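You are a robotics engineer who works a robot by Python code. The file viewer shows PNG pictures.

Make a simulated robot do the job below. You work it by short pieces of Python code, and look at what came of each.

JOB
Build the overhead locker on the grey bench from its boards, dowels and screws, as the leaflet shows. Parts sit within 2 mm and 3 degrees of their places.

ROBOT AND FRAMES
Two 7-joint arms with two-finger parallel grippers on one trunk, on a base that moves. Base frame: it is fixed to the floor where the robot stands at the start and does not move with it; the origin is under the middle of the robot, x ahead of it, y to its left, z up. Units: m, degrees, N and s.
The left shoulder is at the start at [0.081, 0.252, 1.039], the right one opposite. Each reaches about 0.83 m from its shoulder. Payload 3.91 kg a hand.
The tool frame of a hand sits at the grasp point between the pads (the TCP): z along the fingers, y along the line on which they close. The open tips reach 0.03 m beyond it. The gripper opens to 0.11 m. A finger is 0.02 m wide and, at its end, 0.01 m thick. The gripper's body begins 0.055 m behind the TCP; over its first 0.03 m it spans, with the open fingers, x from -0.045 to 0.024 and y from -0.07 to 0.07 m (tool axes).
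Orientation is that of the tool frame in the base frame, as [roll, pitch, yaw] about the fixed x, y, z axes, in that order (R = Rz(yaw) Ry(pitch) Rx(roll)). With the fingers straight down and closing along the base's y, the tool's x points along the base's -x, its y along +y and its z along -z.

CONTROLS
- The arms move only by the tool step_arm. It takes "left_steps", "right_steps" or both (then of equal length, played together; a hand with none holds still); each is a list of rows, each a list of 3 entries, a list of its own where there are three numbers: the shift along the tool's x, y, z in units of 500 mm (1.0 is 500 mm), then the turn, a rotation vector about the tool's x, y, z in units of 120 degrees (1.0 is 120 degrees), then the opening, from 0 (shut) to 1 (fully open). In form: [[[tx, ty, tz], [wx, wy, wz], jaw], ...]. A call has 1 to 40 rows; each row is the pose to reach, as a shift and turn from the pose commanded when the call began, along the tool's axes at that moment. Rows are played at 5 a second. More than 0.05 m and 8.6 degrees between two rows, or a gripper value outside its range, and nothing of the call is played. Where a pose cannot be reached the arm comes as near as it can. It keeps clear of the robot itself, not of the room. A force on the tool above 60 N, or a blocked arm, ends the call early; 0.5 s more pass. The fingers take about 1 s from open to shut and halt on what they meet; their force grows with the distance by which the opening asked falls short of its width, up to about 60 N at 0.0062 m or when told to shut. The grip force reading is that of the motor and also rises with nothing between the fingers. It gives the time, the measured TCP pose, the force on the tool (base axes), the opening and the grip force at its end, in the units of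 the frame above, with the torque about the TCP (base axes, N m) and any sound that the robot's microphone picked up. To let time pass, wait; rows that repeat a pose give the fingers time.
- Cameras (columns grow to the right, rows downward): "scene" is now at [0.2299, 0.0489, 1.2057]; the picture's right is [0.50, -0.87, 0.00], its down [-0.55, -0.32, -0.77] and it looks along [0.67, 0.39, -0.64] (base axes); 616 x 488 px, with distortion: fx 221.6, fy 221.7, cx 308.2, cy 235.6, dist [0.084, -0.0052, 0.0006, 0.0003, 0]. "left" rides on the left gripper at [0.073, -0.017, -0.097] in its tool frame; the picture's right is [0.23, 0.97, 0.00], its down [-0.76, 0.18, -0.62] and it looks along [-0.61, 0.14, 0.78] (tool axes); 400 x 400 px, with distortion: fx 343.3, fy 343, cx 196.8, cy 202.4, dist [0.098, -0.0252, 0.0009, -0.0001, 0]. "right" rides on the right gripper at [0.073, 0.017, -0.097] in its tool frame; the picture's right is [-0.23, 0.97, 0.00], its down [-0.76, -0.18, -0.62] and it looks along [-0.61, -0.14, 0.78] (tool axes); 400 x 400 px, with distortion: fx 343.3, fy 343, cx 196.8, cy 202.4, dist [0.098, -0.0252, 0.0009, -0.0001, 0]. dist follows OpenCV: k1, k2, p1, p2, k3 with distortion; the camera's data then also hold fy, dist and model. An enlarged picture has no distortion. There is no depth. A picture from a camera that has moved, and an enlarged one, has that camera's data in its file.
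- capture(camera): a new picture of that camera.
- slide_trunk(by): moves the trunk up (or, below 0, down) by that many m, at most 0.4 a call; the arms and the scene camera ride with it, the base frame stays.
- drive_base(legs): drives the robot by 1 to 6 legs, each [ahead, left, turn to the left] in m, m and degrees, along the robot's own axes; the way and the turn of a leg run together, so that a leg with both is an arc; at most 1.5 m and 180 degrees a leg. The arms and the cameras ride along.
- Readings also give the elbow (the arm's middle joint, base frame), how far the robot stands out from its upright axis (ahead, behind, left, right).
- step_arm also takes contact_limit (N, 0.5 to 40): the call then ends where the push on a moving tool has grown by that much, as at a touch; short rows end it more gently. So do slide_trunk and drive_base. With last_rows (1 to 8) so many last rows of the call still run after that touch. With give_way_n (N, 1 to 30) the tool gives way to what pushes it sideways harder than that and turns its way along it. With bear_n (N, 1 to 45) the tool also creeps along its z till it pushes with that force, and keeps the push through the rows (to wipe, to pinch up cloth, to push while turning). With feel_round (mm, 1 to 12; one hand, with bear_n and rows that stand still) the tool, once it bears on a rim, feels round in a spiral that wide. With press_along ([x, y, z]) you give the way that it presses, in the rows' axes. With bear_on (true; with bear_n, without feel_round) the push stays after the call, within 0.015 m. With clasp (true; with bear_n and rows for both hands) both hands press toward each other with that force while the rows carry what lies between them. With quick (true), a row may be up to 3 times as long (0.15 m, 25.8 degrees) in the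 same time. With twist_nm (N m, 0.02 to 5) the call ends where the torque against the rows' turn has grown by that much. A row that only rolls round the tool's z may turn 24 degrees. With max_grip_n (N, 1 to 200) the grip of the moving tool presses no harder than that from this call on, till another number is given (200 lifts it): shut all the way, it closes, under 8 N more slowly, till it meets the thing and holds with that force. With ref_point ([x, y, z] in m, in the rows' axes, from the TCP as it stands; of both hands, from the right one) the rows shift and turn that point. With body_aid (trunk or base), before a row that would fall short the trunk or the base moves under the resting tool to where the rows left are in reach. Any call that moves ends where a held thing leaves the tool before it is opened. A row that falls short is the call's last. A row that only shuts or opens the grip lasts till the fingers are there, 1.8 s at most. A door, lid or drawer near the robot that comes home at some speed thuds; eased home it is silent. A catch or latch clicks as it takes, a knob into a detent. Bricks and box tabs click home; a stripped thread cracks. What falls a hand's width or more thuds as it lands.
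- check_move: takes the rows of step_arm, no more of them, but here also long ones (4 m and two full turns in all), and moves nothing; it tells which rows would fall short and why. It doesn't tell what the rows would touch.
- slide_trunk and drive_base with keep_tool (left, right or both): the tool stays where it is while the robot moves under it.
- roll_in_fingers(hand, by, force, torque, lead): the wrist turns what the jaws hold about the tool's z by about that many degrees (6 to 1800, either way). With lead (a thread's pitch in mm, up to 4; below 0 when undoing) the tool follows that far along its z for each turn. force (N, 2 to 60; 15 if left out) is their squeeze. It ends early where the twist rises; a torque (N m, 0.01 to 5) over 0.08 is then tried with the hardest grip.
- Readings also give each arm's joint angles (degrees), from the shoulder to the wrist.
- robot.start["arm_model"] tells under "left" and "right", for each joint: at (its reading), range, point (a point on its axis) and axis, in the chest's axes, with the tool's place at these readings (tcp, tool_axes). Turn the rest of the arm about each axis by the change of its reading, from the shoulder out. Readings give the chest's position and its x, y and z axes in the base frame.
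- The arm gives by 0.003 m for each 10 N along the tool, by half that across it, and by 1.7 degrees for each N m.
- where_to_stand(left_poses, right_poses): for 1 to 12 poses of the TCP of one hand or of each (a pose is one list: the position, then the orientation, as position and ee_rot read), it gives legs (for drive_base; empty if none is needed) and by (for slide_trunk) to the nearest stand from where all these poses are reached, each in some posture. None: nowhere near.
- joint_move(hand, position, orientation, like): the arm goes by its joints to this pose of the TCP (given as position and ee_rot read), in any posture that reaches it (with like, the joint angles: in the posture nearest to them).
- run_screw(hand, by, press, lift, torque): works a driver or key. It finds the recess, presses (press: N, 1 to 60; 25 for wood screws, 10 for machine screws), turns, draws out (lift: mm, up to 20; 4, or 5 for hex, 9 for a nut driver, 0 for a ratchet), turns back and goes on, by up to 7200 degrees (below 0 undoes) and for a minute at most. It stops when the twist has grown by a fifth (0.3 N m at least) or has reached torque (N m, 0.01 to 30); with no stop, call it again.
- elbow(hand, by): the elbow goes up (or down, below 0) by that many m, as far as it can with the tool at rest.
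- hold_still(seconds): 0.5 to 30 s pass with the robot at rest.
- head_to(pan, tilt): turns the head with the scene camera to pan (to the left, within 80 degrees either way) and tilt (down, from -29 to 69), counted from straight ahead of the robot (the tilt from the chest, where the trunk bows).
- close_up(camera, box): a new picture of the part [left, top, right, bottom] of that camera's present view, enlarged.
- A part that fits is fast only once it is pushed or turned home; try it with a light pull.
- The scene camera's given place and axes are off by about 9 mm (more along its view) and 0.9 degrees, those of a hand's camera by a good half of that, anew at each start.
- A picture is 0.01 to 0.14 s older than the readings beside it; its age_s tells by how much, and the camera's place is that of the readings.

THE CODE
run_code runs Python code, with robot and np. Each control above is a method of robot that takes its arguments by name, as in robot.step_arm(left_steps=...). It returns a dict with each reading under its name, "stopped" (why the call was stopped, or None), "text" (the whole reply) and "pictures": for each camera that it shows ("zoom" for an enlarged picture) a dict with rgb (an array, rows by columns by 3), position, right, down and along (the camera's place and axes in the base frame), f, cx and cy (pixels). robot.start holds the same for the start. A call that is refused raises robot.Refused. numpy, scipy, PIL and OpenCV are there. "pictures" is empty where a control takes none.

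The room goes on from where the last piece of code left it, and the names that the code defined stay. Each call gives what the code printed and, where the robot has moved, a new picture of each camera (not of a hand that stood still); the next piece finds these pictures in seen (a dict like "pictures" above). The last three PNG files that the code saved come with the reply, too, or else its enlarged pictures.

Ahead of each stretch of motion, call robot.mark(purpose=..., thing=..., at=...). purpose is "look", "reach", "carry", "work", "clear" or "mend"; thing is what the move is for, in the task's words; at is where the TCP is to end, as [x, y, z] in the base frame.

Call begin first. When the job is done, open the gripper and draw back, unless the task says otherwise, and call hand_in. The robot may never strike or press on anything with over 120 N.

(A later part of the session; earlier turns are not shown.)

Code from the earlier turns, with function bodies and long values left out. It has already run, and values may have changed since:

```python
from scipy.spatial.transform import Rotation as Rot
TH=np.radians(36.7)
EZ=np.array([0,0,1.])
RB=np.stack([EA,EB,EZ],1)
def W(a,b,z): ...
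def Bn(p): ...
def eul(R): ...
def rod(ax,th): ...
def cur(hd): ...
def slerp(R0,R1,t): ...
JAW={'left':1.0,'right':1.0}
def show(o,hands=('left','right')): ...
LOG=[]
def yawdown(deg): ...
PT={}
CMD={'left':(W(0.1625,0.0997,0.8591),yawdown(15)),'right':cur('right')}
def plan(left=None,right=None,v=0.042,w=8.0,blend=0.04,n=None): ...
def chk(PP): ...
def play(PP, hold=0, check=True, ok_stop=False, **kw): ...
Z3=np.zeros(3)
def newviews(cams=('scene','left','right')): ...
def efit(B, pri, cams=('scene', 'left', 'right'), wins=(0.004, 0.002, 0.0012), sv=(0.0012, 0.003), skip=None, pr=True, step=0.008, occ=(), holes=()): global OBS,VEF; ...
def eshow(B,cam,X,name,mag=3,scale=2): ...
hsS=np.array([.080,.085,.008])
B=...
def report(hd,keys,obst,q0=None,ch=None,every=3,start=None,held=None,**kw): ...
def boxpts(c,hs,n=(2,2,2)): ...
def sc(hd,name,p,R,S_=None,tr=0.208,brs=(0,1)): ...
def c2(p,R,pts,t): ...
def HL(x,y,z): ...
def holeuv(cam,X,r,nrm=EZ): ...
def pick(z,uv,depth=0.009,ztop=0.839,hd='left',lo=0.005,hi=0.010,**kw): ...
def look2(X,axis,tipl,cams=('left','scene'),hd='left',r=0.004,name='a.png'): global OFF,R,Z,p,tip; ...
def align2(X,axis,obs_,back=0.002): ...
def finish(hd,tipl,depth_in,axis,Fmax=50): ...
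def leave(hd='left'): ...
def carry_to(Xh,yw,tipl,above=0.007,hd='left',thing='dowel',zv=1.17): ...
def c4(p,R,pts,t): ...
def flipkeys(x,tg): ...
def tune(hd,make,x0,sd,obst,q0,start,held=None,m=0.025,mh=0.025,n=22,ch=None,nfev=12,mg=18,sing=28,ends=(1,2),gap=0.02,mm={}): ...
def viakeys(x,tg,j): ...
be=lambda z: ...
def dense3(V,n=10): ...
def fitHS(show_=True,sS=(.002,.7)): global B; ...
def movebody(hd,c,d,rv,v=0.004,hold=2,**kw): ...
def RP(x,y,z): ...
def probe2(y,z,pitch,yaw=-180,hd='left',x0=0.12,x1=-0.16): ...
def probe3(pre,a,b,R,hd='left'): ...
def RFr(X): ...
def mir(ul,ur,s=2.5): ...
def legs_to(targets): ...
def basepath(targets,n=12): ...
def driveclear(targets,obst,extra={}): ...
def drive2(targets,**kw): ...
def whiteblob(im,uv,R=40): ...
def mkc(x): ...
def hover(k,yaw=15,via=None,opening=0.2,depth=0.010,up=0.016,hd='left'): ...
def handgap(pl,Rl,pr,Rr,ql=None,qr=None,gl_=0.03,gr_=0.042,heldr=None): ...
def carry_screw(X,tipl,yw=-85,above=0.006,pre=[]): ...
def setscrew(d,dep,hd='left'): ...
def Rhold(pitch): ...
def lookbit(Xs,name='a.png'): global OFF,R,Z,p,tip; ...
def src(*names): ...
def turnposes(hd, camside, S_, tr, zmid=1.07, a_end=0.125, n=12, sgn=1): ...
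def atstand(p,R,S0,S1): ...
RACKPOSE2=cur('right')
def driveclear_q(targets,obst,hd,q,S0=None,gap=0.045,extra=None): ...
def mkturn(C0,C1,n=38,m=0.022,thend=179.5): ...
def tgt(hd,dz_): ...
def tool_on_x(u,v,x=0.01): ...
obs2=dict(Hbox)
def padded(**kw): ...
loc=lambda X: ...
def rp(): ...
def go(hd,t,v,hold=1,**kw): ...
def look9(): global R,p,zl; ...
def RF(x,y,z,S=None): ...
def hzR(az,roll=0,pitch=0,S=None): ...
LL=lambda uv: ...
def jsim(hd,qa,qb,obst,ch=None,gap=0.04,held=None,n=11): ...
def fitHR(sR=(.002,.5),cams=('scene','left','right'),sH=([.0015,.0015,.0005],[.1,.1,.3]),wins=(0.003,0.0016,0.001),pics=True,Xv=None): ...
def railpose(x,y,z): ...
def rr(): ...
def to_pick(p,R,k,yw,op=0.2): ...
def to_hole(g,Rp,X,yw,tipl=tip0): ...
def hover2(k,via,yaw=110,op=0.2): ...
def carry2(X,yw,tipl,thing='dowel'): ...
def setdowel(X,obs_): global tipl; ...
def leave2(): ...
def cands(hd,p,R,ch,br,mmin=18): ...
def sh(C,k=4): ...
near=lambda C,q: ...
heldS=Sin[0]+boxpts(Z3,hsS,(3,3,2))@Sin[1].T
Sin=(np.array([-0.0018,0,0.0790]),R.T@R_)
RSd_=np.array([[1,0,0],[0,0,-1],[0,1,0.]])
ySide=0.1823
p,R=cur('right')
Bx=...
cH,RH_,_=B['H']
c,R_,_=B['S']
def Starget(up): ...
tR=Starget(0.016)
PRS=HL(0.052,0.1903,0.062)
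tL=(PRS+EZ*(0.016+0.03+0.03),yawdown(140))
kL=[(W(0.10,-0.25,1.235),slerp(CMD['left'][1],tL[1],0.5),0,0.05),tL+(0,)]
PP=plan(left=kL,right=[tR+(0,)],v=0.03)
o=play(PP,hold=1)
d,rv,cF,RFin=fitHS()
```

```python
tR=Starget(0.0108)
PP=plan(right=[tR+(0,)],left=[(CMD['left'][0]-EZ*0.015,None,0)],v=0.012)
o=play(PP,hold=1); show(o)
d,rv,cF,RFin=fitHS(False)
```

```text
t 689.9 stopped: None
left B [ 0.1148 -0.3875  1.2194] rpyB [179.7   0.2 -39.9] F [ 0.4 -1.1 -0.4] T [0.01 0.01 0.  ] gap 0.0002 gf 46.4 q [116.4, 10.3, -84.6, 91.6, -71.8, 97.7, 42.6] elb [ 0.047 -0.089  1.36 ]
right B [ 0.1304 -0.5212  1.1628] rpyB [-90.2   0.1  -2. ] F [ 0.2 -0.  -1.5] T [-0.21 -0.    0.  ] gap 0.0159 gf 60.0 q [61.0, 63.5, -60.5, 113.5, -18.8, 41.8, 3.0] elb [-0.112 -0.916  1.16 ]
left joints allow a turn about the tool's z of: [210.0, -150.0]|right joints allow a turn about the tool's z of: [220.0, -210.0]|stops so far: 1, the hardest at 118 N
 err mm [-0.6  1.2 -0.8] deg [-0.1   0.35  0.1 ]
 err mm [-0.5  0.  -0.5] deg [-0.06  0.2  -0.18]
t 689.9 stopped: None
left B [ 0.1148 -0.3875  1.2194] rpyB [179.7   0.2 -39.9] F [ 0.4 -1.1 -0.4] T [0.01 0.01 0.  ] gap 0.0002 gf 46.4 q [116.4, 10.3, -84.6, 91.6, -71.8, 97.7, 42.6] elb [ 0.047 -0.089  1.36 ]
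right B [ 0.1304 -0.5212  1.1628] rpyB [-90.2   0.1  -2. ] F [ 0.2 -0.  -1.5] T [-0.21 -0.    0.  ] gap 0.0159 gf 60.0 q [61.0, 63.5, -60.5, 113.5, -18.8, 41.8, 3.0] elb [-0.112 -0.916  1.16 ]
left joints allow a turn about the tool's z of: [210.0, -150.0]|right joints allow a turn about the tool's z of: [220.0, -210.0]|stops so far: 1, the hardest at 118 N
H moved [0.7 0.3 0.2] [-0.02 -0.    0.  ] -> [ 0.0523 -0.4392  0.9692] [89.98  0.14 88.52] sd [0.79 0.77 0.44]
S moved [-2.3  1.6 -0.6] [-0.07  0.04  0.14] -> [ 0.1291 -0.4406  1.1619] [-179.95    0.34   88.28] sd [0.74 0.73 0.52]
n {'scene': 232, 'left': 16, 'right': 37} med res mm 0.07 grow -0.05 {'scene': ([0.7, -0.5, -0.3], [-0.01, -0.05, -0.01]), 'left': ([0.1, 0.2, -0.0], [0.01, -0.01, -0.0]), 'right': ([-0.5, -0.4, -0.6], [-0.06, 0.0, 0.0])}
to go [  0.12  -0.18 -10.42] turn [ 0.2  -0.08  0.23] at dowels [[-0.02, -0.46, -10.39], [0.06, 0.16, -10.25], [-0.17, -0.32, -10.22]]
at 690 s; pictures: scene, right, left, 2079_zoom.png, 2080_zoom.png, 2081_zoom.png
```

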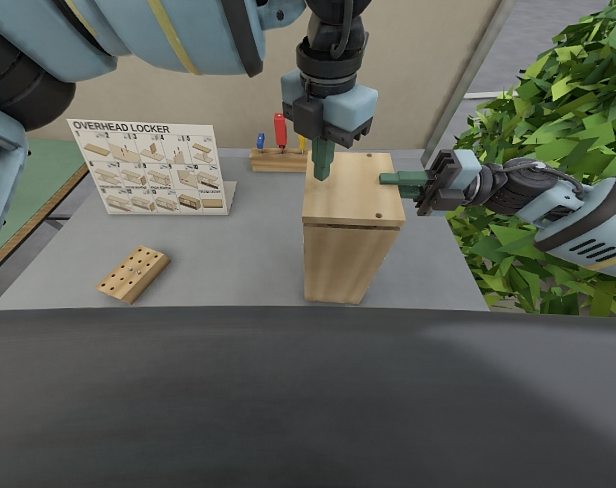

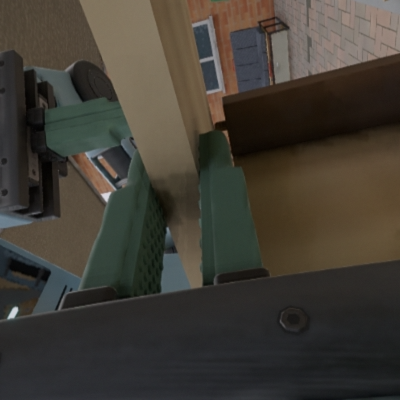

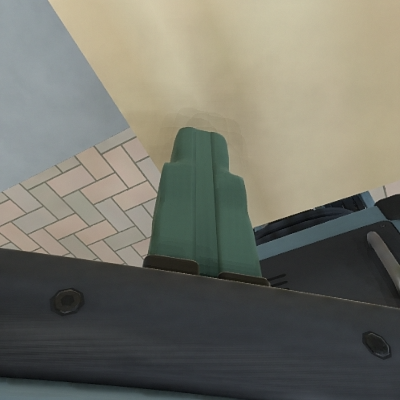

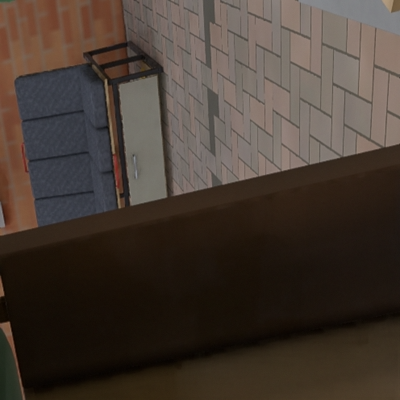

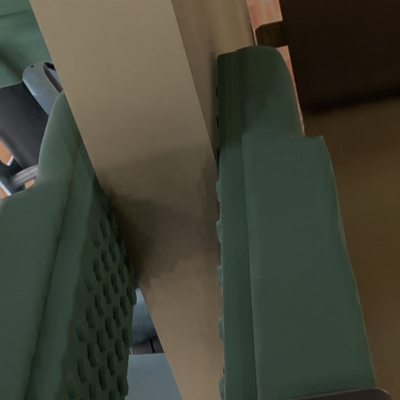

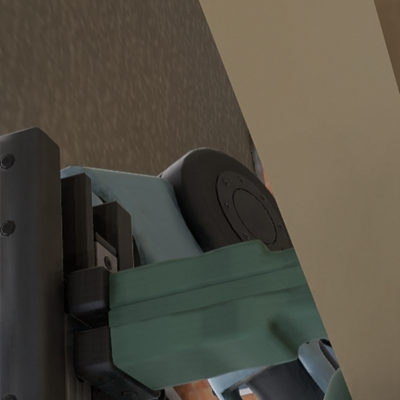

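```python
robot.mark(purpose='work',thing='right side board',at=(CMD['right'][0]-EZ*0.0104).round(3).tolist())
p,R=CMD['right']; c=B['S'][0]; dR=rod(EZ,np.radians(0.1))
tR=(c+dR@(p-c)+RB@np.array([0,-0.0001,-0.0035]),dR@R)
PP=plan(right=[tR+(0,)],left=[(CMD['left'][0]-EZ*0.021,None,0)],v=0.008)
o=play(PP,hold=1); show(o)
d,rv,cF,RFin=fitHS(False)
```

```text
t 691.3 stopped: None
left B [ 0.115  -0.3891  1.1997] rpyB [179.7   0.2 -39.8] F [ 0.9 -0.4  1. ] T [-0.03 -0.02  0.02] gap 0.0002 gf 45.8 q [114.5, 10.7, -85.9, 93.2, -73.5, 95.9, 43.3] elb [ 0.052 -0.088  1.352]
right B [ 0.1292 -0.5204  1.1588] rpyB [-90.2   0.1  -1.9] F [-0.1  0.2 -2.6] T [-0.22 -0.06  0.01] gap 0.0159 gf 60.3 q [60.6, 63.2, -60.5, 113.1, -18.9, 41.9, 2.6] elb [-0.109 -0.914  1.157]
left joints allow a turn about the tool's z of: [210.0, -150.0]|right joints allow a turn about the tool's z of: [220.0, -210.0]|stops so far: 1, the hardest at 118 N
 err mm [-0.4 -0.4  0.5] deg [-0.1   0.35  0.2 ]
 err mm [-1.8  0.9 -1. ] deg [-0.07  0.2  -0.18]
t 691.3 stopped: None
left B [ 0.115  -0.3891  1.1997] rpyB [179.7   0.2 -39.8] F [ 0.9 -0.4  1. ] T [-0.03 -0.02  0.02] gap 0.0002 gf 45.8 q [114.5, 10.7, -85.9, 93.2, -73.5, 95.9, 43.3] elb [ 0.052 -0.088  1.352]
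right B [ 0.1292 -0.5204  1.1588] rpyB [-90.2   0.1  -1.9] F [-0.1  0.2 -2.6] T [-0.22 -0.06  0.01] gap 0.0159 gf 60.3 q [60.6, 63.2, -60.5, 113.1, -18.9, 41.9, 2.6] elb [-0.109 -0.914  1.157]
left joints allow a turn about the tool's z of: [210.0, -150.0]|right joints allow a turn about the tool's z of: [220.0, -210.0]|stops so far: 1, the hardest at 118 N
H moved [-0.9 -0.3  0.1] [ 0.01  0.03 -0.02] -> [ 0.0514 -0.4395  0.9693] [90.01  0.13 88.5 ] sd [0.79 0.78 0.44]
S moved [-1.   1.   0.1] [-0.06  0.1   0.04] -> [ 0.1291 -0.4404  1.1586] [-179.88    0.34   88.29] sd [0.75 0.73 0.54]
n {'scene': 226, 'left': 15, 'right': 37} med res mm 0.065 grow -0.06 {'scene': ([0.2, -0.6, -0.4], [-0.02, -0.02, -0.05]), 'left': ([0.4, 0.6, -0.2], [0.03, -0.06, 0.03]), 'right': ([0.3, -0.2, 0.2], [-0.01, 0.01, -0.05])}
to go [-0.71 -0.7  -7.02] turn [ 0.21 -0.11  0.21] at dowels [[-0.83, -0.95, -7.04], [-0.76, -0.39, -6.8], [-0.96, -0.82, -6.84]]
at 691 s; pictures: scene, right, left, 2101_zoom.png, 2102_zoom.png, 2103_zoom.png
```

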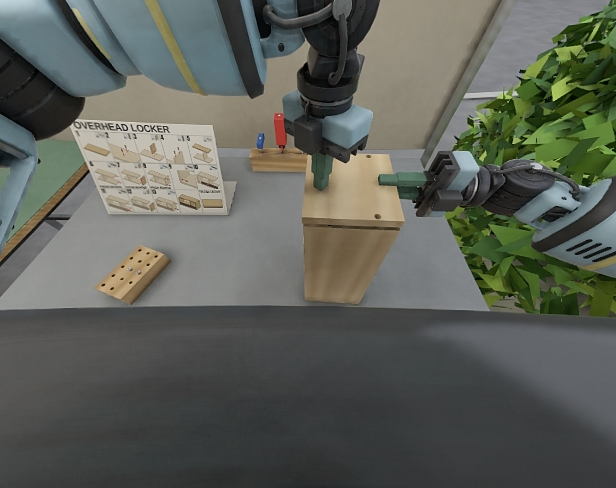

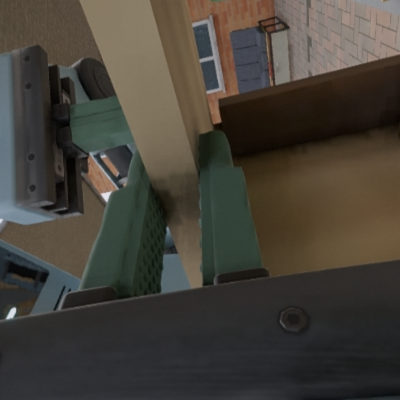

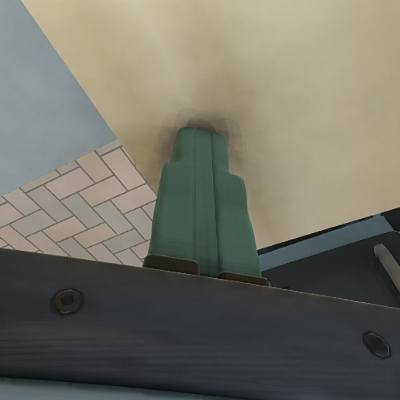

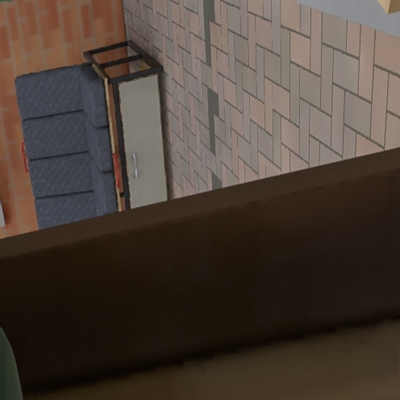

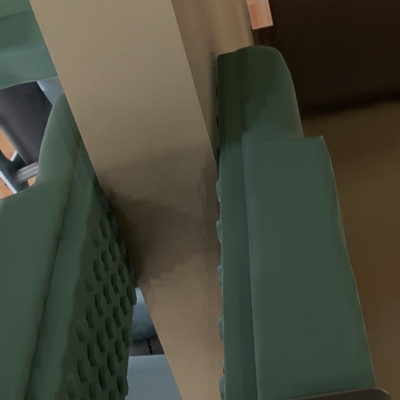

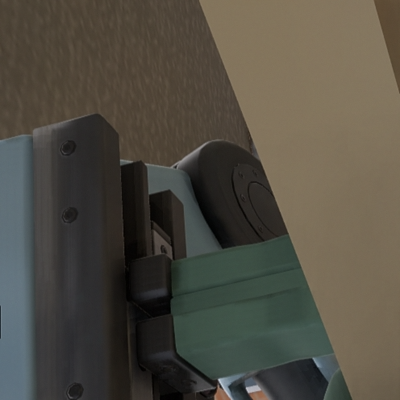

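```python
def two(dl,dr,v=0.006,lat=(0,0)):
    PP=plan(right=[(CMD['right'][0]+RB@np.array([lat[0],lat[1],-dr]),None,JAW['right'])],left=[(CMD['left'][0]-EZ*dl,None,JAW['left'])],v=v)
    o=play(PP,hold=1,check=False)
    for hd in('left','right'): print(hd,Bn(o[hd+'_position']).round(4),'F',(np.array(o[hd+'_contact_force'])@RB).round(1),'T',(np.array(o[hd+'_torque'])@RB).round(2))
    print([l for l in o['text'].split('\n') if 'sound' in l or 'heard' in l]); return o
o=two(0.014,0.003,lat=(-0.0003,-0.0005))
if (np.array(o['left_contact_force']))[2]<35: 
    f=np.array(o['left_contact_force'])[2]
    o=two(min(0.016,(44-f)/2200+0.002),0.003)
d,rv,cF,RFin=fitHS(False)
```

```text
t 692.4 stopped: None
left B [ 0.1145 -0.3885  1.1933] rpyB [179.6  -0.1 -39.9] F [-2.5 -1.4 16.9] T [ 0.09  0.02 -0.01] gap 0.0002 gf 45.8 q [113.9, 10.8, -86.2, 93.6, -74.1, 95.2, 43.3] elb [ 0.053 -0.086  1.347]
right B [ 0.1288 -0.5206  1.1562] rpyB [-90.1   0.1  -1.6] F [ 3.3 -1.8 -0.4] T [-0.12  0.    0.16] gap 0.0159 gf 60.2 q [60.1, 63.0, -60.5, 112.7, -18.7, 42.3, 2.0] elb [-0.114 -0.912  1.157]
left joints allow a turn about the tool's z of: [210.0, -150.0]|right joints allow a turn about the tool's z of: [220.0, -210.0]|stops so far: 1, the hardest at 118 N
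 err mm [-0.9  0.2  8.1] deg [-0.37  0.18  0.1 ]
 err mm [-1.9  1.2 -0.6] deg [0.03 0.19 0.12]
left [ 0.1145 -0.3885  1.1933] F [-2.5 -1.4 16.9] T [ 0.09  0.02 -0.01]
right [ 0.1288 -0.5206  1.1562] F [ 3.3 -1.8 -0.4] T [-0.12  0.    0.16]
[]
t 693.6 stopped: None
left B [ 0.115  -0.389   1.1895] rpyB [179.7  -0.4 -39.9] F [ 0.1  2.1 41.6] T [ 0.24  0.11 -0.09] gap 0.0002 gf 46.1 q [113.5, 10.9, -86.3, 94.0, -74.7, 94.8, 43.5] elb [ 0.054 -0.086  1.343]
right B [ 0.13   -0.521   1.1527] rpyB [-90.1   0.   -1.6] F [ 3.8 -2.3  0.2] T [-0.15 -0.06  0.17] gap 0.0159 gf 60.4 q [59.6, 62.9, -60.5, 112.4, -18.7, 42.4, 1.4] elb [-0.11  -0.911  1.156]
left joints allow a turn about the tool's z of: [210.0, -150.0]|right joints allow a turn about the tool's z of: [220.0, -210.0]|stops so far: 1, the hardest at 118 N
 err mm [-0.4 -0.3 18.7] deg [-0.49 -0.11  0.1 ]
 err mm [-0.7  0.8 -1.1] deg [0.03 0.09 0.12]
left [ 0.115  -0.389   1.1895] F [ 0.1  2.1 41.6] T [ 0.24  0.11 -0.09]
right [ 0.13   -0.521   1.1527] F [ 3.8 -2.3  0.2] T [-0.15 -0.06  0.17]
[]
H moved [ 0.5  0.1 -0.1] [-0.04 -0.03  0.01] -> [ 0.0519 -0.4394  0.9692] [89.98  0.17 88.5 ] sd [0.8  0.75 0.46]
S moved [-1.7  0.6 -0.2] [-0.03  0.05 -0.07] -> [ 0.1287 -0.4414  1.1523] [179.97   0.21  88.48] sd [0.76 0.71 0.65]
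n {'scene': 190, 'left': 16, 'right': 38} med res mm 0.081 grow -0.01 {'scene': ([0.7, -0.5, -0.1], [-0.04, -0.02, -0.05]), 'left': ([-0.2, 0.4, 0.4], [0.04, 0.01, 0.05]), 'right': ([-0.2, -0.2, 0.1], [0.0, 0.02, -0.03])}
to go [ 0.08  0.54 -0.8 ] turn [0.03 0.01 0.03] at dowels [[0.06, 0.51, -0.77], [0.07, 0.58, -0.81], [0.04, 0.53, -0.75]]
at 694 s; pictures: scene, right, left, 2124_zoom.png, 2125_zoom.png, 2126_zoom.png
```

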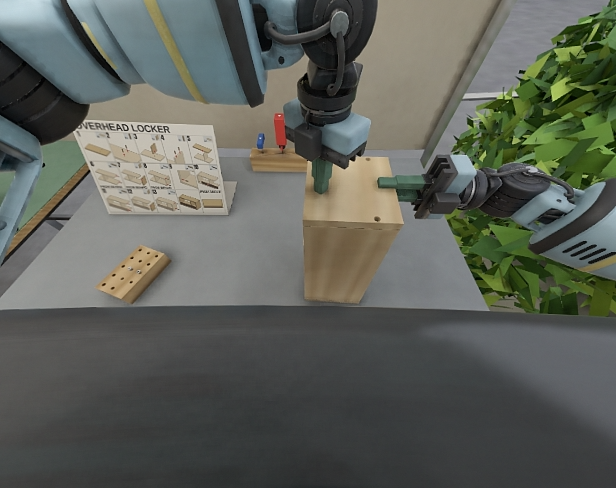

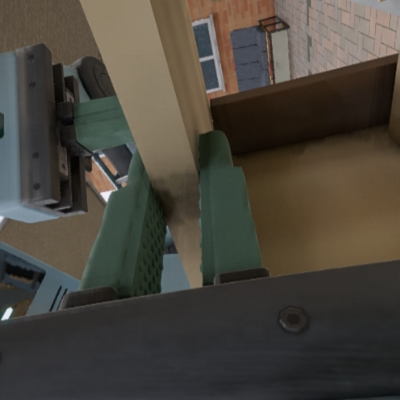

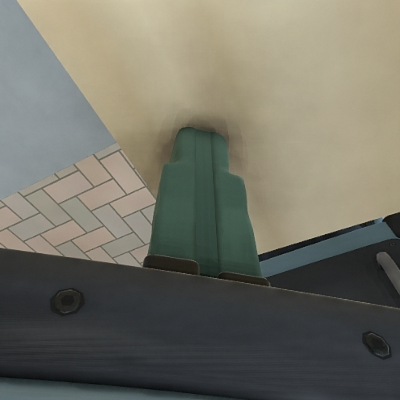

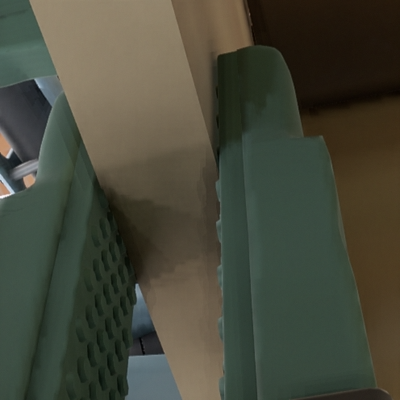

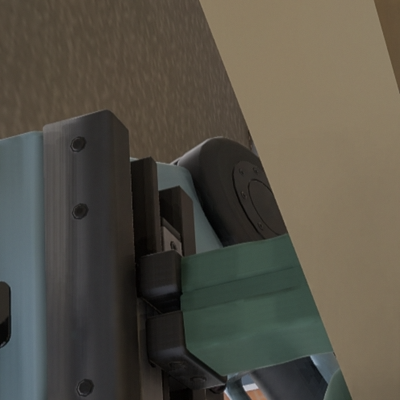

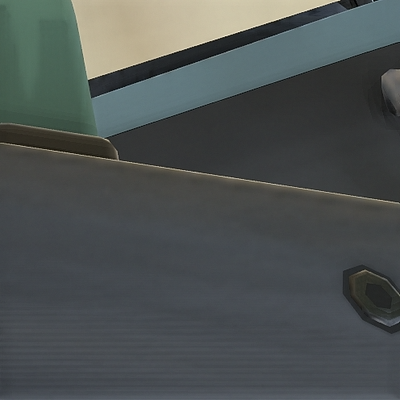

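```python
o=two(0.0062,0.004,v=0.004)
d,rv,cF,RFin=fitHS(True)
```

```text
t 694.3 stopped: None
left B [ 0.1137 -0.3894  1.1891] rpyB [179.6  -0.4 -39.9] F [-0.2 -1.6 52.3] T [ 0.26  0.2  -0.09] gap 0.0002 gf 45.3 q [113.3, 11.0, -86.4, 94.0, -74.8, 94.7, 43.4] elb [ 0.05  -0.088  1.344]
right B [ 0.1289 -0.5213  1.1515] rpyB [-89.9  -0.1  -1.6] F [ 5.  -1.2  5.4] T [-0.05  0.03  0.11] gap 0.0159 gf 60.3 q [59.3, 62.7, -60.4, 112.2, -18.6, 42.5, 1.1] elb [-0.11  -0.91   1.155]
left joints allow a turn about the tool's z of: [210.0, -150.0]|right joints allow a turn about the tool's z of: [220.0, -210.0]|stops so far: 1, the hardest at 118 N
 err mm [-1.7 -0.7 24.5] deg [-0.56 -0.05  0.1 ]
 err mm [-1.8  0.5  1.7] deg [ 0.23 -0.01  0.12]
left [ 0.1137 -0.3894  1.1891] F [-0.2 -1.6 52.3] T [ 0.26  0.2  -0.09]
right [ 0.1289 -0.5213  1.1515] F [ 5.  -1.2  5.4] T [-0.05  0.03  0.11]
[]
H moved [-0.5 -0.1  0.1] [ 0.01 -0.05 -0.05] -> [ 0.0514 -0.4395  0.9693] [89.92  0.16 88.46] sd [0.81 0.76 0.47]
S moved [-1.4  0.9 -0.1] [-0.13  0.19 -0.1 ] -> [ 0.1279 -0.4414  1.1515] [-180.      0.11   88.45] sd [0.76 0.71 0.65]
n {'scene': 183, 'left': 16, 'right': 43} med res mm 0.054 grow -0.12 {'scene': ([0.4, -0.8, -0.6], [-0.04, -0.04, -0.04]), 'left': ([0.3, 0.6, 0.0], [0.04, -0.03, 0.03]), 'right': ([0.2, -0.1, 0.0], [-0.03, 0.08, -0.05])}
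to go [0.24 0.36 0.19] turn [-0.05 -0.08  0.  ] at dowels [[0.24, 0.35, 0.06], [0.25, 0.36, 0.28], [0.24, 0.35, 0.07]]
at 694 s; pictures: scene, a.png, b.png
```

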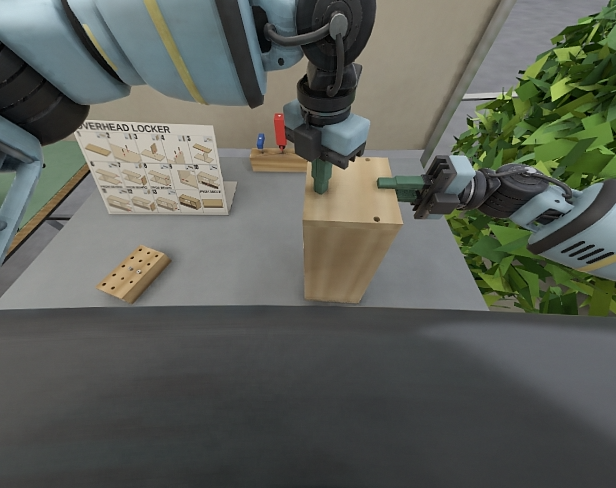

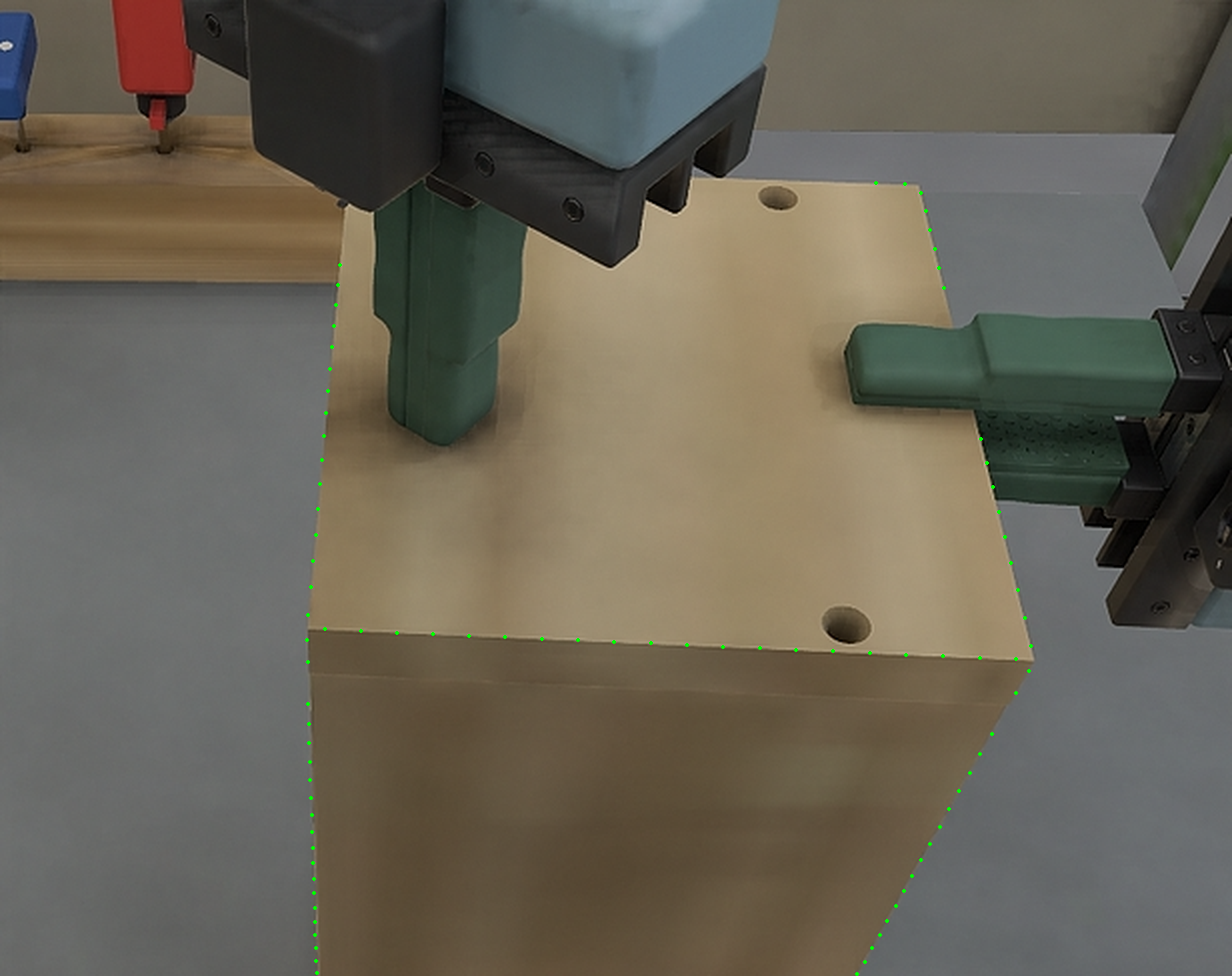

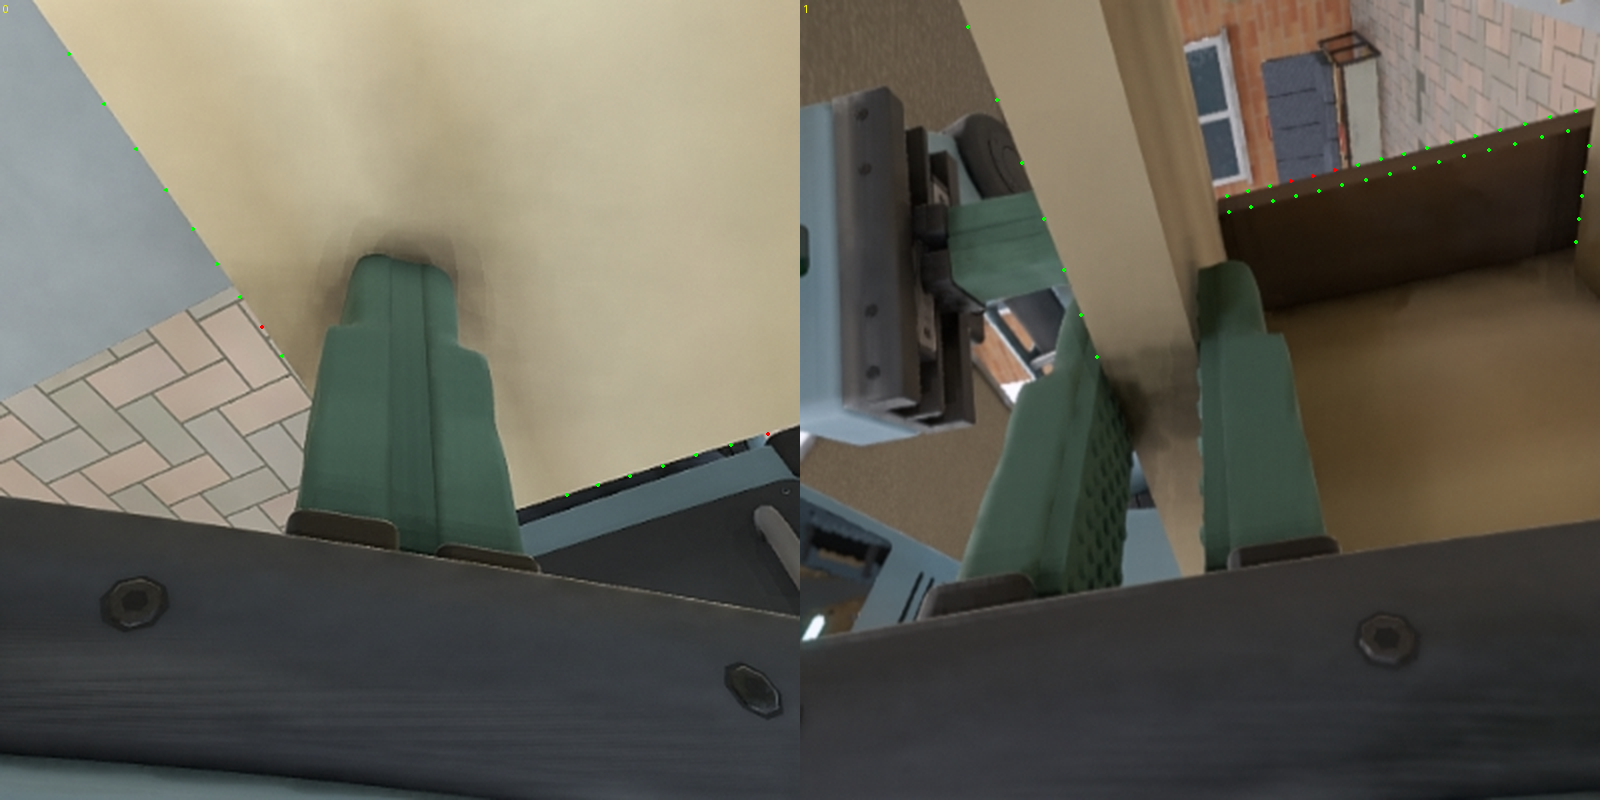

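```python
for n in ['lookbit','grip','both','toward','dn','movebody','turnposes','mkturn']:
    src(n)
print({k:Bn(v).round(4).tolist() for k,v in PT.items() if k.startswith('S')})
print(RACKPOSE2, Bn(RACKPOSE2[0]))
print({k:(Bn(v[0]).round(3).tolist(),np.round(v[2],3).tolist()) for k,v in obs2.items()})
```

```text
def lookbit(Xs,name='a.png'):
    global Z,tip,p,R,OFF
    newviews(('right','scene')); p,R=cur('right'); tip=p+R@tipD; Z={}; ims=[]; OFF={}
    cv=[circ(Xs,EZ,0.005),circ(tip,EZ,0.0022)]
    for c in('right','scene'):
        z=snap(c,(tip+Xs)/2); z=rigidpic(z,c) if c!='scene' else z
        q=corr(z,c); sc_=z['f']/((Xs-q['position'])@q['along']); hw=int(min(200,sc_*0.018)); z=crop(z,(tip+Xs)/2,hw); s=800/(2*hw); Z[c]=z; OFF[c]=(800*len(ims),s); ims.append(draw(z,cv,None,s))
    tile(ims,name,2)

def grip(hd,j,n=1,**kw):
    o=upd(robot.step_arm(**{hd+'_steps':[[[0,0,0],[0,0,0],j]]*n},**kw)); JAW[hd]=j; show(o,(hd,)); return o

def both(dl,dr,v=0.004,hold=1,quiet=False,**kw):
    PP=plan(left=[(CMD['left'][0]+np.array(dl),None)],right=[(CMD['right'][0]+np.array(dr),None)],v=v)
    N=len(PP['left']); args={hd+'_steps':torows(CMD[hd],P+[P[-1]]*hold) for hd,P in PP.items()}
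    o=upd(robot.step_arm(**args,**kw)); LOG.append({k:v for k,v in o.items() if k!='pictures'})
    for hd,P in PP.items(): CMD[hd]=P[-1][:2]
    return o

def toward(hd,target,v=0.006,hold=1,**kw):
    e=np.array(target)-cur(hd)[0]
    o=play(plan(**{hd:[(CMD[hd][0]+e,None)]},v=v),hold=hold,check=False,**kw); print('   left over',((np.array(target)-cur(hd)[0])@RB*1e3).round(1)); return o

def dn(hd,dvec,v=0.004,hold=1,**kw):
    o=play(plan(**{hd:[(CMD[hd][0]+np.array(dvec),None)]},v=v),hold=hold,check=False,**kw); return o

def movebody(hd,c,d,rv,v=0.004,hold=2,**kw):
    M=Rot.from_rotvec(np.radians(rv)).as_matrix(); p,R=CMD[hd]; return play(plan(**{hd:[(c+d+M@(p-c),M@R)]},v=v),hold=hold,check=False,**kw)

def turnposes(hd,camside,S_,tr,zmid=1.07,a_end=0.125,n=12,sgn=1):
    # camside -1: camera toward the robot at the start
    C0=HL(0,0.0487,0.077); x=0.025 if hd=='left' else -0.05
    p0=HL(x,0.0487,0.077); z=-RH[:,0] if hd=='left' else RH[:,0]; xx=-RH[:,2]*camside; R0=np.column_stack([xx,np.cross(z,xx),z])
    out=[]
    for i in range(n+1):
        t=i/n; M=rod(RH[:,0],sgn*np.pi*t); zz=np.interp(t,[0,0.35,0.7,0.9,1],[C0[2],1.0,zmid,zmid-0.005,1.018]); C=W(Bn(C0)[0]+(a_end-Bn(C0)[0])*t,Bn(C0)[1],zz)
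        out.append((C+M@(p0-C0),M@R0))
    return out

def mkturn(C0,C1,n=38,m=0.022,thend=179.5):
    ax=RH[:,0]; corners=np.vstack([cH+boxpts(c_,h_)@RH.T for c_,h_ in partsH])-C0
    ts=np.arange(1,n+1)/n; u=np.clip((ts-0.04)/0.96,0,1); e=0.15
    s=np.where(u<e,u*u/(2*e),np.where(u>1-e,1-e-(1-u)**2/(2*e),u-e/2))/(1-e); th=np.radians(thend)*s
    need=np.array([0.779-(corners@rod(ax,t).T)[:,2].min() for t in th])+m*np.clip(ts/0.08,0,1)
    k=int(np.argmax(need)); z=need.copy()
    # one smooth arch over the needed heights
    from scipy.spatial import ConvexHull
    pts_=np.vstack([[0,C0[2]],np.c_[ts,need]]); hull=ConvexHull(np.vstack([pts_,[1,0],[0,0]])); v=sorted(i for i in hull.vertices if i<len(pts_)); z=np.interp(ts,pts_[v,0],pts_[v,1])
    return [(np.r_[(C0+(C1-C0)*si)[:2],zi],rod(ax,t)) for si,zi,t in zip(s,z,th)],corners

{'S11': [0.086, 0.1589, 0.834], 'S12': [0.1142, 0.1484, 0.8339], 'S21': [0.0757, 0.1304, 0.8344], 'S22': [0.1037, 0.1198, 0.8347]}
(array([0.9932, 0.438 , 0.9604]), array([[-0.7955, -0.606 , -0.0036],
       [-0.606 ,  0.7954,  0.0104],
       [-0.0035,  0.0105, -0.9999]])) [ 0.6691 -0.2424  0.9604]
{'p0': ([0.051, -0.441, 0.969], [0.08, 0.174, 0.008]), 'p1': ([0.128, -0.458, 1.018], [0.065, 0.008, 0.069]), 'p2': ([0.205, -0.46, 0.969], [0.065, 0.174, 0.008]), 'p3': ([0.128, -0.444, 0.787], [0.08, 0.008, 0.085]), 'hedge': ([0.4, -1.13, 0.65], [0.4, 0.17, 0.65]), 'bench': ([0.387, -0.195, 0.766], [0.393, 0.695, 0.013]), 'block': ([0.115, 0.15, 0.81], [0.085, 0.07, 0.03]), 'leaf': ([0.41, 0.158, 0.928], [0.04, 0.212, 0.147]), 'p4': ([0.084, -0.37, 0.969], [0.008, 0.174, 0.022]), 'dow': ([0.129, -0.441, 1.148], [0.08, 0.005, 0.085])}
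at 694 s; pictures: none, as the robot has not moved
```

```python
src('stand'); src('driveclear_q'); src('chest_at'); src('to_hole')
print(LOG[-1].keys())
idx=[i for i,o in enumerate(LOG) if 'right_position' in o and Bn(o['right_position'])[0]>0.6 and abs(Bn(o['right_position'])[1]+0.24)<0.03]
print(idx,len(LOG))
```

```text
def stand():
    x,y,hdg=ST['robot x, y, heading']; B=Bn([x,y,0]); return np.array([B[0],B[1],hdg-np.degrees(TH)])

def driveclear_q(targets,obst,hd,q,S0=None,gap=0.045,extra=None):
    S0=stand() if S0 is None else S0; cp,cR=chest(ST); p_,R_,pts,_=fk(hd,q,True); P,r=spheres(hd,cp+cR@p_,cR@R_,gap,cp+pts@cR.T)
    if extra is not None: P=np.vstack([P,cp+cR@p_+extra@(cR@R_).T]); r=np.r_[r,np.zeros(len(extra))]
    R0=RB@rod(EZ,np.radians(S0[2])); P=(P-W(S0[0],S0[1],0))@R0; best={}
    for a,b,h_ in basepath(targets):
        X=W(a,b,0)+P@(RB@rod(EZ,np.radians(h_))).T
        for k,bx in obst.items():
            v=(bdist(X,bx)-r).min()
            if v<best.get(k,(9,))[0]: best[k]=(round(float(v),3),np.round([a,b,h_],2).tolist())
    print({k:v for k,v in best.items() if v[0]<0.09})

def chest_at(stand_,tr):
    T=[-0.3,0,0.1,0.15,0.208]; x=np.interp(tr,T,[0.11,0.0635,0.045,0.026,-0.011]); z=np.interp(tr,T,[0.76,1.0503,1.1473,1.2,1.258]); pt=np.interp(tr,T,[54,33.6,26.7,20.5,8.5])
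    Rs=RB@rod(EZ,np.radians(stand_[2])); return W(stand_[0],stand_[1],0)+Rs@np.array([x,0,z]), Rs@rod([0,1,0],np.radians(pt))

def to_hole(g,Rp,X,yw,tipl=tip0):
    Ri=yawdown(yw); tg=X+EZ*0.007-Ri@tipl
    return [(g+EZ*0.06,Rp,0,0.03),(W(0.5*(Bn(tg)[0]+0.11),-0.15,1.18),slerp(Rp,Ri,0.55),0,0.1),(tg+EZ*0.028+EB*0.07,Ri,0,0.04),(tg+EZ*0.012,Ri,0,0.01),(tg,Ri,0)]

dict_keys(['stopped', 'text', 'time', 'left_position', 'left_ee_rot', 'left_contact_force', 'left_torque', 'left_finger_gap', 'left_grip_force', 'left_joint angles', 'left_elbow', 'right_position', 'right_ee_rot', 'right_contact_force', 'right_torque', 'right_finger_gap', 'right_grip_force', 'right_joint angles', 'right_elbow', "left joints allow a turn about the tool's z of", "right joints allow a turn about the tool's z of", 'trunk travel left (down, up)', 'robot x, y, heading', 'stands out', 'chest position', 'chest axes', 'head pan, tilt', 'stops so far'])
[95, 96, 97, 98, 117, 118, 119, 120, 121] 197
at 694 s; pictures: none, as the robot has not moved
```

```python
def lg(i):
    o=LOG[i]; x,y,hd=o['robot x, y, heading']; S=np.r_[Bn([x,y,0])[:2],hd-np.degrees(TH)]
    Rs=RB@rod(EZ,np.radians(S[2])); s='%d t%.0f S%s '%(i,o['time'],S.round(2).tolist())
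    for h_ in('left','right'):
        pr=Rs.T@(np.array(o[h_+'_position'])-W(S[0],S[1],0)); Rr=Rot.from_euler('xyz',o[h_+'_ee_rot'],degrees=True).as_matrix()
        s+=' | %s B%s rf%s rpy%s g%.3f q%s'%(h_[0],Bn(o[h_+'_position']).round(3).tolist(),pr[:2].round(2).tolist(),eul(RB.T@Rr).round().astype(int).tolist(),o[h_+'_finger_gap'],np.round(o[h_+'_joint angles']).astype(int).tolist())
    print(s)
for i in range(84,126): lg(i)
```

```text
, 52, -86, 103, -3, 40, -13]
92 t302 S[-0.32, -0.45, 0.2]  | l B[0.117, -0.444, 1.185] rf[0.44, 0.01] rpy[-180, 0, 90] g0.110 q[110, 12, -84, 86, 101, -99, -15] | r B[0.118, -0.535, 1.139] rf[0.44, -0.09] rpy[-89, 0, 0] g0.015 q[80, 52, -86, 103, -3, 40, -13]
93 t304 S[-0.32, -0.45, 0.2]  | l B[0.118, -0.442, 1.175] rf[0.44, 0.01] rpy[180, 0, 90] g0.110 q[109, 12, -84, 86, 99, -98, -15] | r B[0.119, -0.536, 1.136] rf[0.44, -0.09] rpy[-90, 0, 0] g0.015 q[80, 52, -86, 102, -3, 40, -13]
94 t312 S[-0.32, -0.45, 0.2]  | l B[-0.019, -0.171, 1.052] rf[0.3, 0.28] rpy[-180, 15, 40] g0.110 q[84, 70, -78, 128, 100, -90, -81] | r B[0.018, -0.619, 1.252] rf[0.34, -0.17] rpy[180, 0, 150] g0.066 q[120, 43, -80, 117, -65, 104, -71]
95 t320 S[-0.14, -0.09, 55.3]  | l B[-0.203, 0.318, 1.052] rf[0.3, 0.28] rpy[-180, 15, 96] g0.110 q[85, 70, -77, 129, 100, -90, -81] | r B[0.679, -0.24, 1.048] rf[0.34, -0.76] rpy[-180, 0, -180] g0.077 q[100, 80, -95, 47, -87, 87, -158]
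96 t322 S[-0.14, -0.09, 55.3]  | l B[-0.203, 0.318, 1.052] rf[0.3, 0.28] rpy[-180, 15, 96] g0.110 q[85, 70, -77, 128, 100, -90, -81] | r B[0.671, -0.238, 0.968] rf[0.34, -0.76] rpy[-180, 0, -179] g0.062 q[88, 78, -98, 47, -79, 75, -158]
97 t323 S[-0.14, -0.09, 55.3]  | l B[-0.203, 0.318, 1.052] rf[0.3, 0.28] rpy[-180, 15, 96] g0.110 q[85, 70, -77, 128, 100, -90, -81] | r B[0.669, -0.24, 0.959] rf[0.34, -0.76] rpy[-180, 0, -179] g0.062 q[87, 78, -98, 47, -78, 74, -158]
98 t327 S[-0.14, -0.09, 55.3]  | l B[-0.202, 0.317, 1.052] rf[0.3, 0.28] rpy[-180, 15, 96] g0.110 q[85, 70, -77, 128, 100, -90, -81] | r B[0.67, -0.24, 1.048] rf[0.34, -0.76] rpy[-180, 0, -179] g0.042 q[98, 82, -91, 52, -89, 88, -155]
99 t332 S[-0.14, -0.09, 55.3]  | l B[-0.202, 0.318, 1.052] rf[0.3, 0.28] rpy[-180, 15, 96] g0.110 q[84, 69, -78, 128, 100, -90, -81] | r B[0.244, 0.093, 1.375] rf[0.37, -0.22] rpy[-180, 0, -179] g0.042 q[147, 41, -103, 95, -51, 107, -69]
100 t341 S[-0.26, -0.45, 0.1]  | l B[0.075, 0.133, 0.873] rf[0.34, 0.58] rpy[-180, 0, -175] g0.022 q[62, 83, -84, 88, 86, -60, 11] | r B[0.111, -0.671, 1.373] rf[0.37, -0.22] rpy[-180, 0, 125] g0.042 q[147, 41, -103, 95, -51, 107, -69]
101 t342 S[-0.26, -0.45, 0.1]  | l B[0.075, 0.13, 0.858] rf[0.34, 0.58] rpy[-180, 0, -175] g0.022 q[61, 82, -85, 86, 86, -58, 11] | r B[0.111, -0.67, 1.373] rf[0.37, -0.22] rpy[-180, 0, 125] g0.042 q[147, 41, -103, 95, -51, 107, -69]
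102 t345 S[-0.26, -0.45, 0.1]  | l B[0.076, 0.129, 0.929] rf[0.34, 0.58] rpy[180, 0, -175] g0.009 q[65, 87, -79, 93, 87, -68, 12] | r B[0.111, -0.67, 1.373] rf[0.37, -0.22] rpy[-180, 0, 125] g0.042 q[147, 41, -103, 95, -51, 107, -69]
103 t349 S[-0.26, -0.45, 0.1]  | l B[0.193, -0.509, 1.219] rf[0.45, -0.06] rpy[180, 0, 95] g0.009 q[115, -1, -87, 68, 105, -99, -14] | r B[0.111, -0.671, 1.373] rf[0.37, -0.22] rpy[-180, 0, 125] g0.042 q[147, 41, -103, 95, -51, 107, -69]
104 t350 S[-0.26, -0.45, 0.1]  | l B[0.193, -0.511, 1.214] rf[0.45, -0.06] rpy[180, 0, 95] g0.009 q[114, -1, -87, 69, 104, -98, -14] | r B[0.111, -0.671, 1.373] rf[0.37, -0.22] rpy[-180, 0, 125] g0.042 q[147, 41, -103, 95, -51, 107, -69]
105 t352 S[-0.26, -0.45, 0.1]  | l B[0.194, -0.51, 1.198] rf[0.45, -0.06] rpy[-180, 0, 95] g0.009 q[113, 0, -87, 70, 103, -97, -13] | r B[0.111, -0.67, 1.373] rf[0.37, -0.22] rpy[-180, 0, 125] g0.042 q[147, 41, -103, 95, -51, 107, -69]
106 t358 S[-0.26, -0.45, 0.1]  | l B[0.085, 0.158, 0.87] rf[0.35, 0.6] rpy[180, 0, -175] g0.021 q[84, 80, -110, 81, 93, -57, 5] | r B[0.111, -0.671, 1.373] rf[0.37, -0.22] rpy[-180, 0, 125] g0.042 q[147, 41, -103, 95, -51, 107, -69]
107 t358 S[-0.26, -0.45, 0.1]  | l B[0.084, 0.159, 0.858] rf[0.35, 0.6] rpy[180, 0, -175] g0.021 q[83, 80, -110, 79, 94, -55, 4] | r B[0.111, -0.67, 1.373] rf[0.37, -0.22] rpy[-180, 0, 125] g0.042 q[147, 41, -103, 95, -51, 107, -69]
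108 t365 S[-0.26, -0.45, 0.1]  | l B[0.042, -0.509, 1.218] rf[0.3, -0.06] rpy[180, 0, 95] g0.009 q[118, 4, -83, 101, 111, -94, 14] | r B[0.111, -0.706, 1.373] rf[0.37, -0.26] rpy[-180, 0, 125] g0.042 q[147, 45, -102, 96, -53, 109, -72]
109 t366 S[-0.26, -0.45, 0.1]  | l B[0.041, -0.511, 1.215] rf[0.3, -0.06] rpy[180, 0, 95] g0.009 q[118, 4, -83, 101, 111, -94, 14] | r B[0.112, -0.706, 1.373] rf[0.37, -0.26] rpy[-180, 0, 125] g0.042 q[147, 45, -102, 96, -53, 109, -72]
110 t368 S[-0.26, -0.45, 0.1]  | l B[0.042, -0.512, 1.2] rf[0.3, -0.07] rpy[180, 0, 95] g0.009 q[117, 4, -85, 102, 110, -92, 15] | r B[0.111, -0.706, 1.373] rf[0.37, -0.26] rpy[-180, 0, 125] g0.042 q[147, 45, -102, 96, -53, 109, -72]
111 t372 S[-0.26, -0.45, 0.1]  | l B[0.197, -0.357, 1.065] rf[0.46, 0.09] rpy[-180, 57, 90] g0.046 q[73, 46, -71, 100, 116, -52, -53] | r B[0.112, -0.706, 1.373] rf[0.37, -0.26] rpy[-180, 0, 125] g0.042 q[148, 45, -102, 96, -53, 109, -72]
112 t374 S[-0.26, -0.45, 0.1]  | l B[0.196, -0.399, 1.038] rf[0.46, 0.05] rpy[-180, 57, 90] g0.037 q[72, 41, -74, 99, 111, -48, -51] | r B[0.197, -0.508, 1.352] rf[0.46, -0.06] rpy[-180, 0, 125] g0.042 q[138, 12, -102, 68, -53, 102, -69]
113 t376 S[-0.26, -0.45, 0.1]  | l B[0.196, -0.399, 1.038] rf[0.46, 0.05] rpy[-180, 57, 90] g0.016 q[72, 41, -74, 99, 111, -48, -51] | r B[0.195, -0.51, 1.353] rf[0.46, -0.06] rpy[-180, 0, 125] g0.042 q[138, 12, -102, 68, -53, 102, -69]
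114 t402 S[-0.26, -0.45, 0.1]  | l B[0.195, -0.399, 1.038] rf[0.46, 0.05] rpy[180, 57, 90] g0.016 q[72, 41, -74, 99, 111, -48, -51] | r B[0.04, -0.509, 1.353] rf[0.3, -0.06] rpy[180, 0, 125] g0.042 q[138, 23, -83, 102, -49, 102, -40]
115 t428 S[-0.26, -0.45, 0.1]  | l B[0.196, -0.399, 1.038] rf[0.46, 0.05] rpy[180, 57, 89] g0.043 q[72, 41, -74, 99, 111, -48, -51] | r B[0.038, -0.514, 1.365] rf[0.3, -0.07] rpy[-180, 0, 125] g0.042 q[137, 22, -81, 100, -49, 105, -39]
116 t432 S[-0.26, -0.45, 0.1]  | l B[0.098, -0.245, 0.999] rf[0.36, 0.2] rpy[90, 0, 0] g0.043 q[74, 66, -105, 101, 7, 56, -42] | r B[0.038, -0.513, 1.365] rf[0.3, -0.07] rpy[-180, 0, 125] g0.042 q[137, 22, -81, 100, -49, 105, -39]
117 t444 S[-0.14, -0.09, 54.6]  | l B[-0.105, 0.315, 0.999] rf[0.35, 0.21] rpy[90, 0, 54] g0.043 q[74, 66, -105, 101, 7, 56, -42] | r B[0.67, -0.24, 1.037] rf[0.35, -0.75] rpy[179, 0, -180] g0.042 q[111, 80, -114, 51, -81, 82, -155]
118 t445 S[-0.14, -0.09, 54.6]  | l B[-0.105, 0.315, 0.999] rf[0.35, 0.21] rpy[90, 0, 54] g0.043 q[74, 66, -105, 101, 7, 56, -42] | r B[0.669, -0.241, 1.029] rf[0.35, -0.74] rpy[179, 0, -180] g0.042 q[110, 80, -114, 52, -80, 81, -155]
119 t446 S[-0.14, -0.09, 54.6]  | l B[-0.106, 0.315, 1.001] rf[0.35, 0.21] rpy[90, 0, 54] g0.043 q[74, 66, -105, 101, 7, 56, -42] | r B[0.67, -0.244, 1.018] rf[0.35, -0.75] rpy[179, 0, -180] g0.042 q[108, 80, -114, 51, -79, 80, -156]
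120 t448 S[-0.14, -0.09, 54.6]  | l B[-0.106, 0.315, 1.001] rf[0.35, 0.21] rpy[90, 0, 54] g0.043 q[74, 66, -105, 101, 7, 56, -42] | r B[0.668, -0.243, 0.997] rf[0.35, -0.75] rpy[179, 0, -180] g0.042 q[104, 79, -114, 50, -77, 76, -156]
121 t451 S[-0.14, -0.09, 54.6]  | l B[-0.106, 0.316, 0.998] rf[0.35, 0.21] rpy[90, 0, 54] g0.043 q[74, 66, -105, 101, 7, 56, -42] | r B[0.669, -0.242, 0.96] rf[0.35, -0.75] rpy[179, 0, -179] g0.042 q[97, 76, -114, 47, -72, 71, -158]
122 t457 S[-0.14, -0.09, 54.6]  | l B[-0.106, 0.316, 0.999] rf[0.35, 0.21] rpy[90, 0, 54] g0.043 q[74, 65, -105, 100, 7, 56, -42] | r B[0.206, 0.151, 1.237] rf[0.4, -0.14] rpy[-160, -1, 55] g0.044 q[133, 44, -106, 108, -55, 74, 59]
123 t468 S[-0.27, -0.43, 1.2]  | l B[0.118, -0.448, 0.905] rf[0.39, -0.02] rpy[90, 0, -1] g0.043 q[62, 29, -100, 81, 11, 40, -50] | r B[0.117, -0.522, 0.905] rf[0.38, -0.1] rpy[-89, 0, -1] g0.044 q[53, 45, -87, 85, -1, 48, -43]
124 t477 S[-0.27, -0.43, 1.2]  | l B[0.128, -0.423, 1.04] rf[0.4, 0.0] rpy[-90, 2, 179] g0.016 q[97, 33, -127, 102, 48, 41, 112] | r B[0.128, -0.497, 1.041] rf[0.4, -0.07] rpy[90, 2, 179] g0.016 q[96, 45, -127, 105, 41, 42, 116]
125 t479 S[-0.27, -0.43, 1.2]  | l B[0.129, -0.422, 1.018] rf[0.4, 0.0] rpy[-90, 0, 179] g0.016 q[94, 32, -128, 98, 48, 43, 113] | r B[0.128, -0.497, 1.018] rf[0.4, -0.07] rpy[90, 0, 179] g0.016 q[93, 44, -127, 102, 41, 44, 116]
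at 694 s; pictures: none, as the robot has not moved
```

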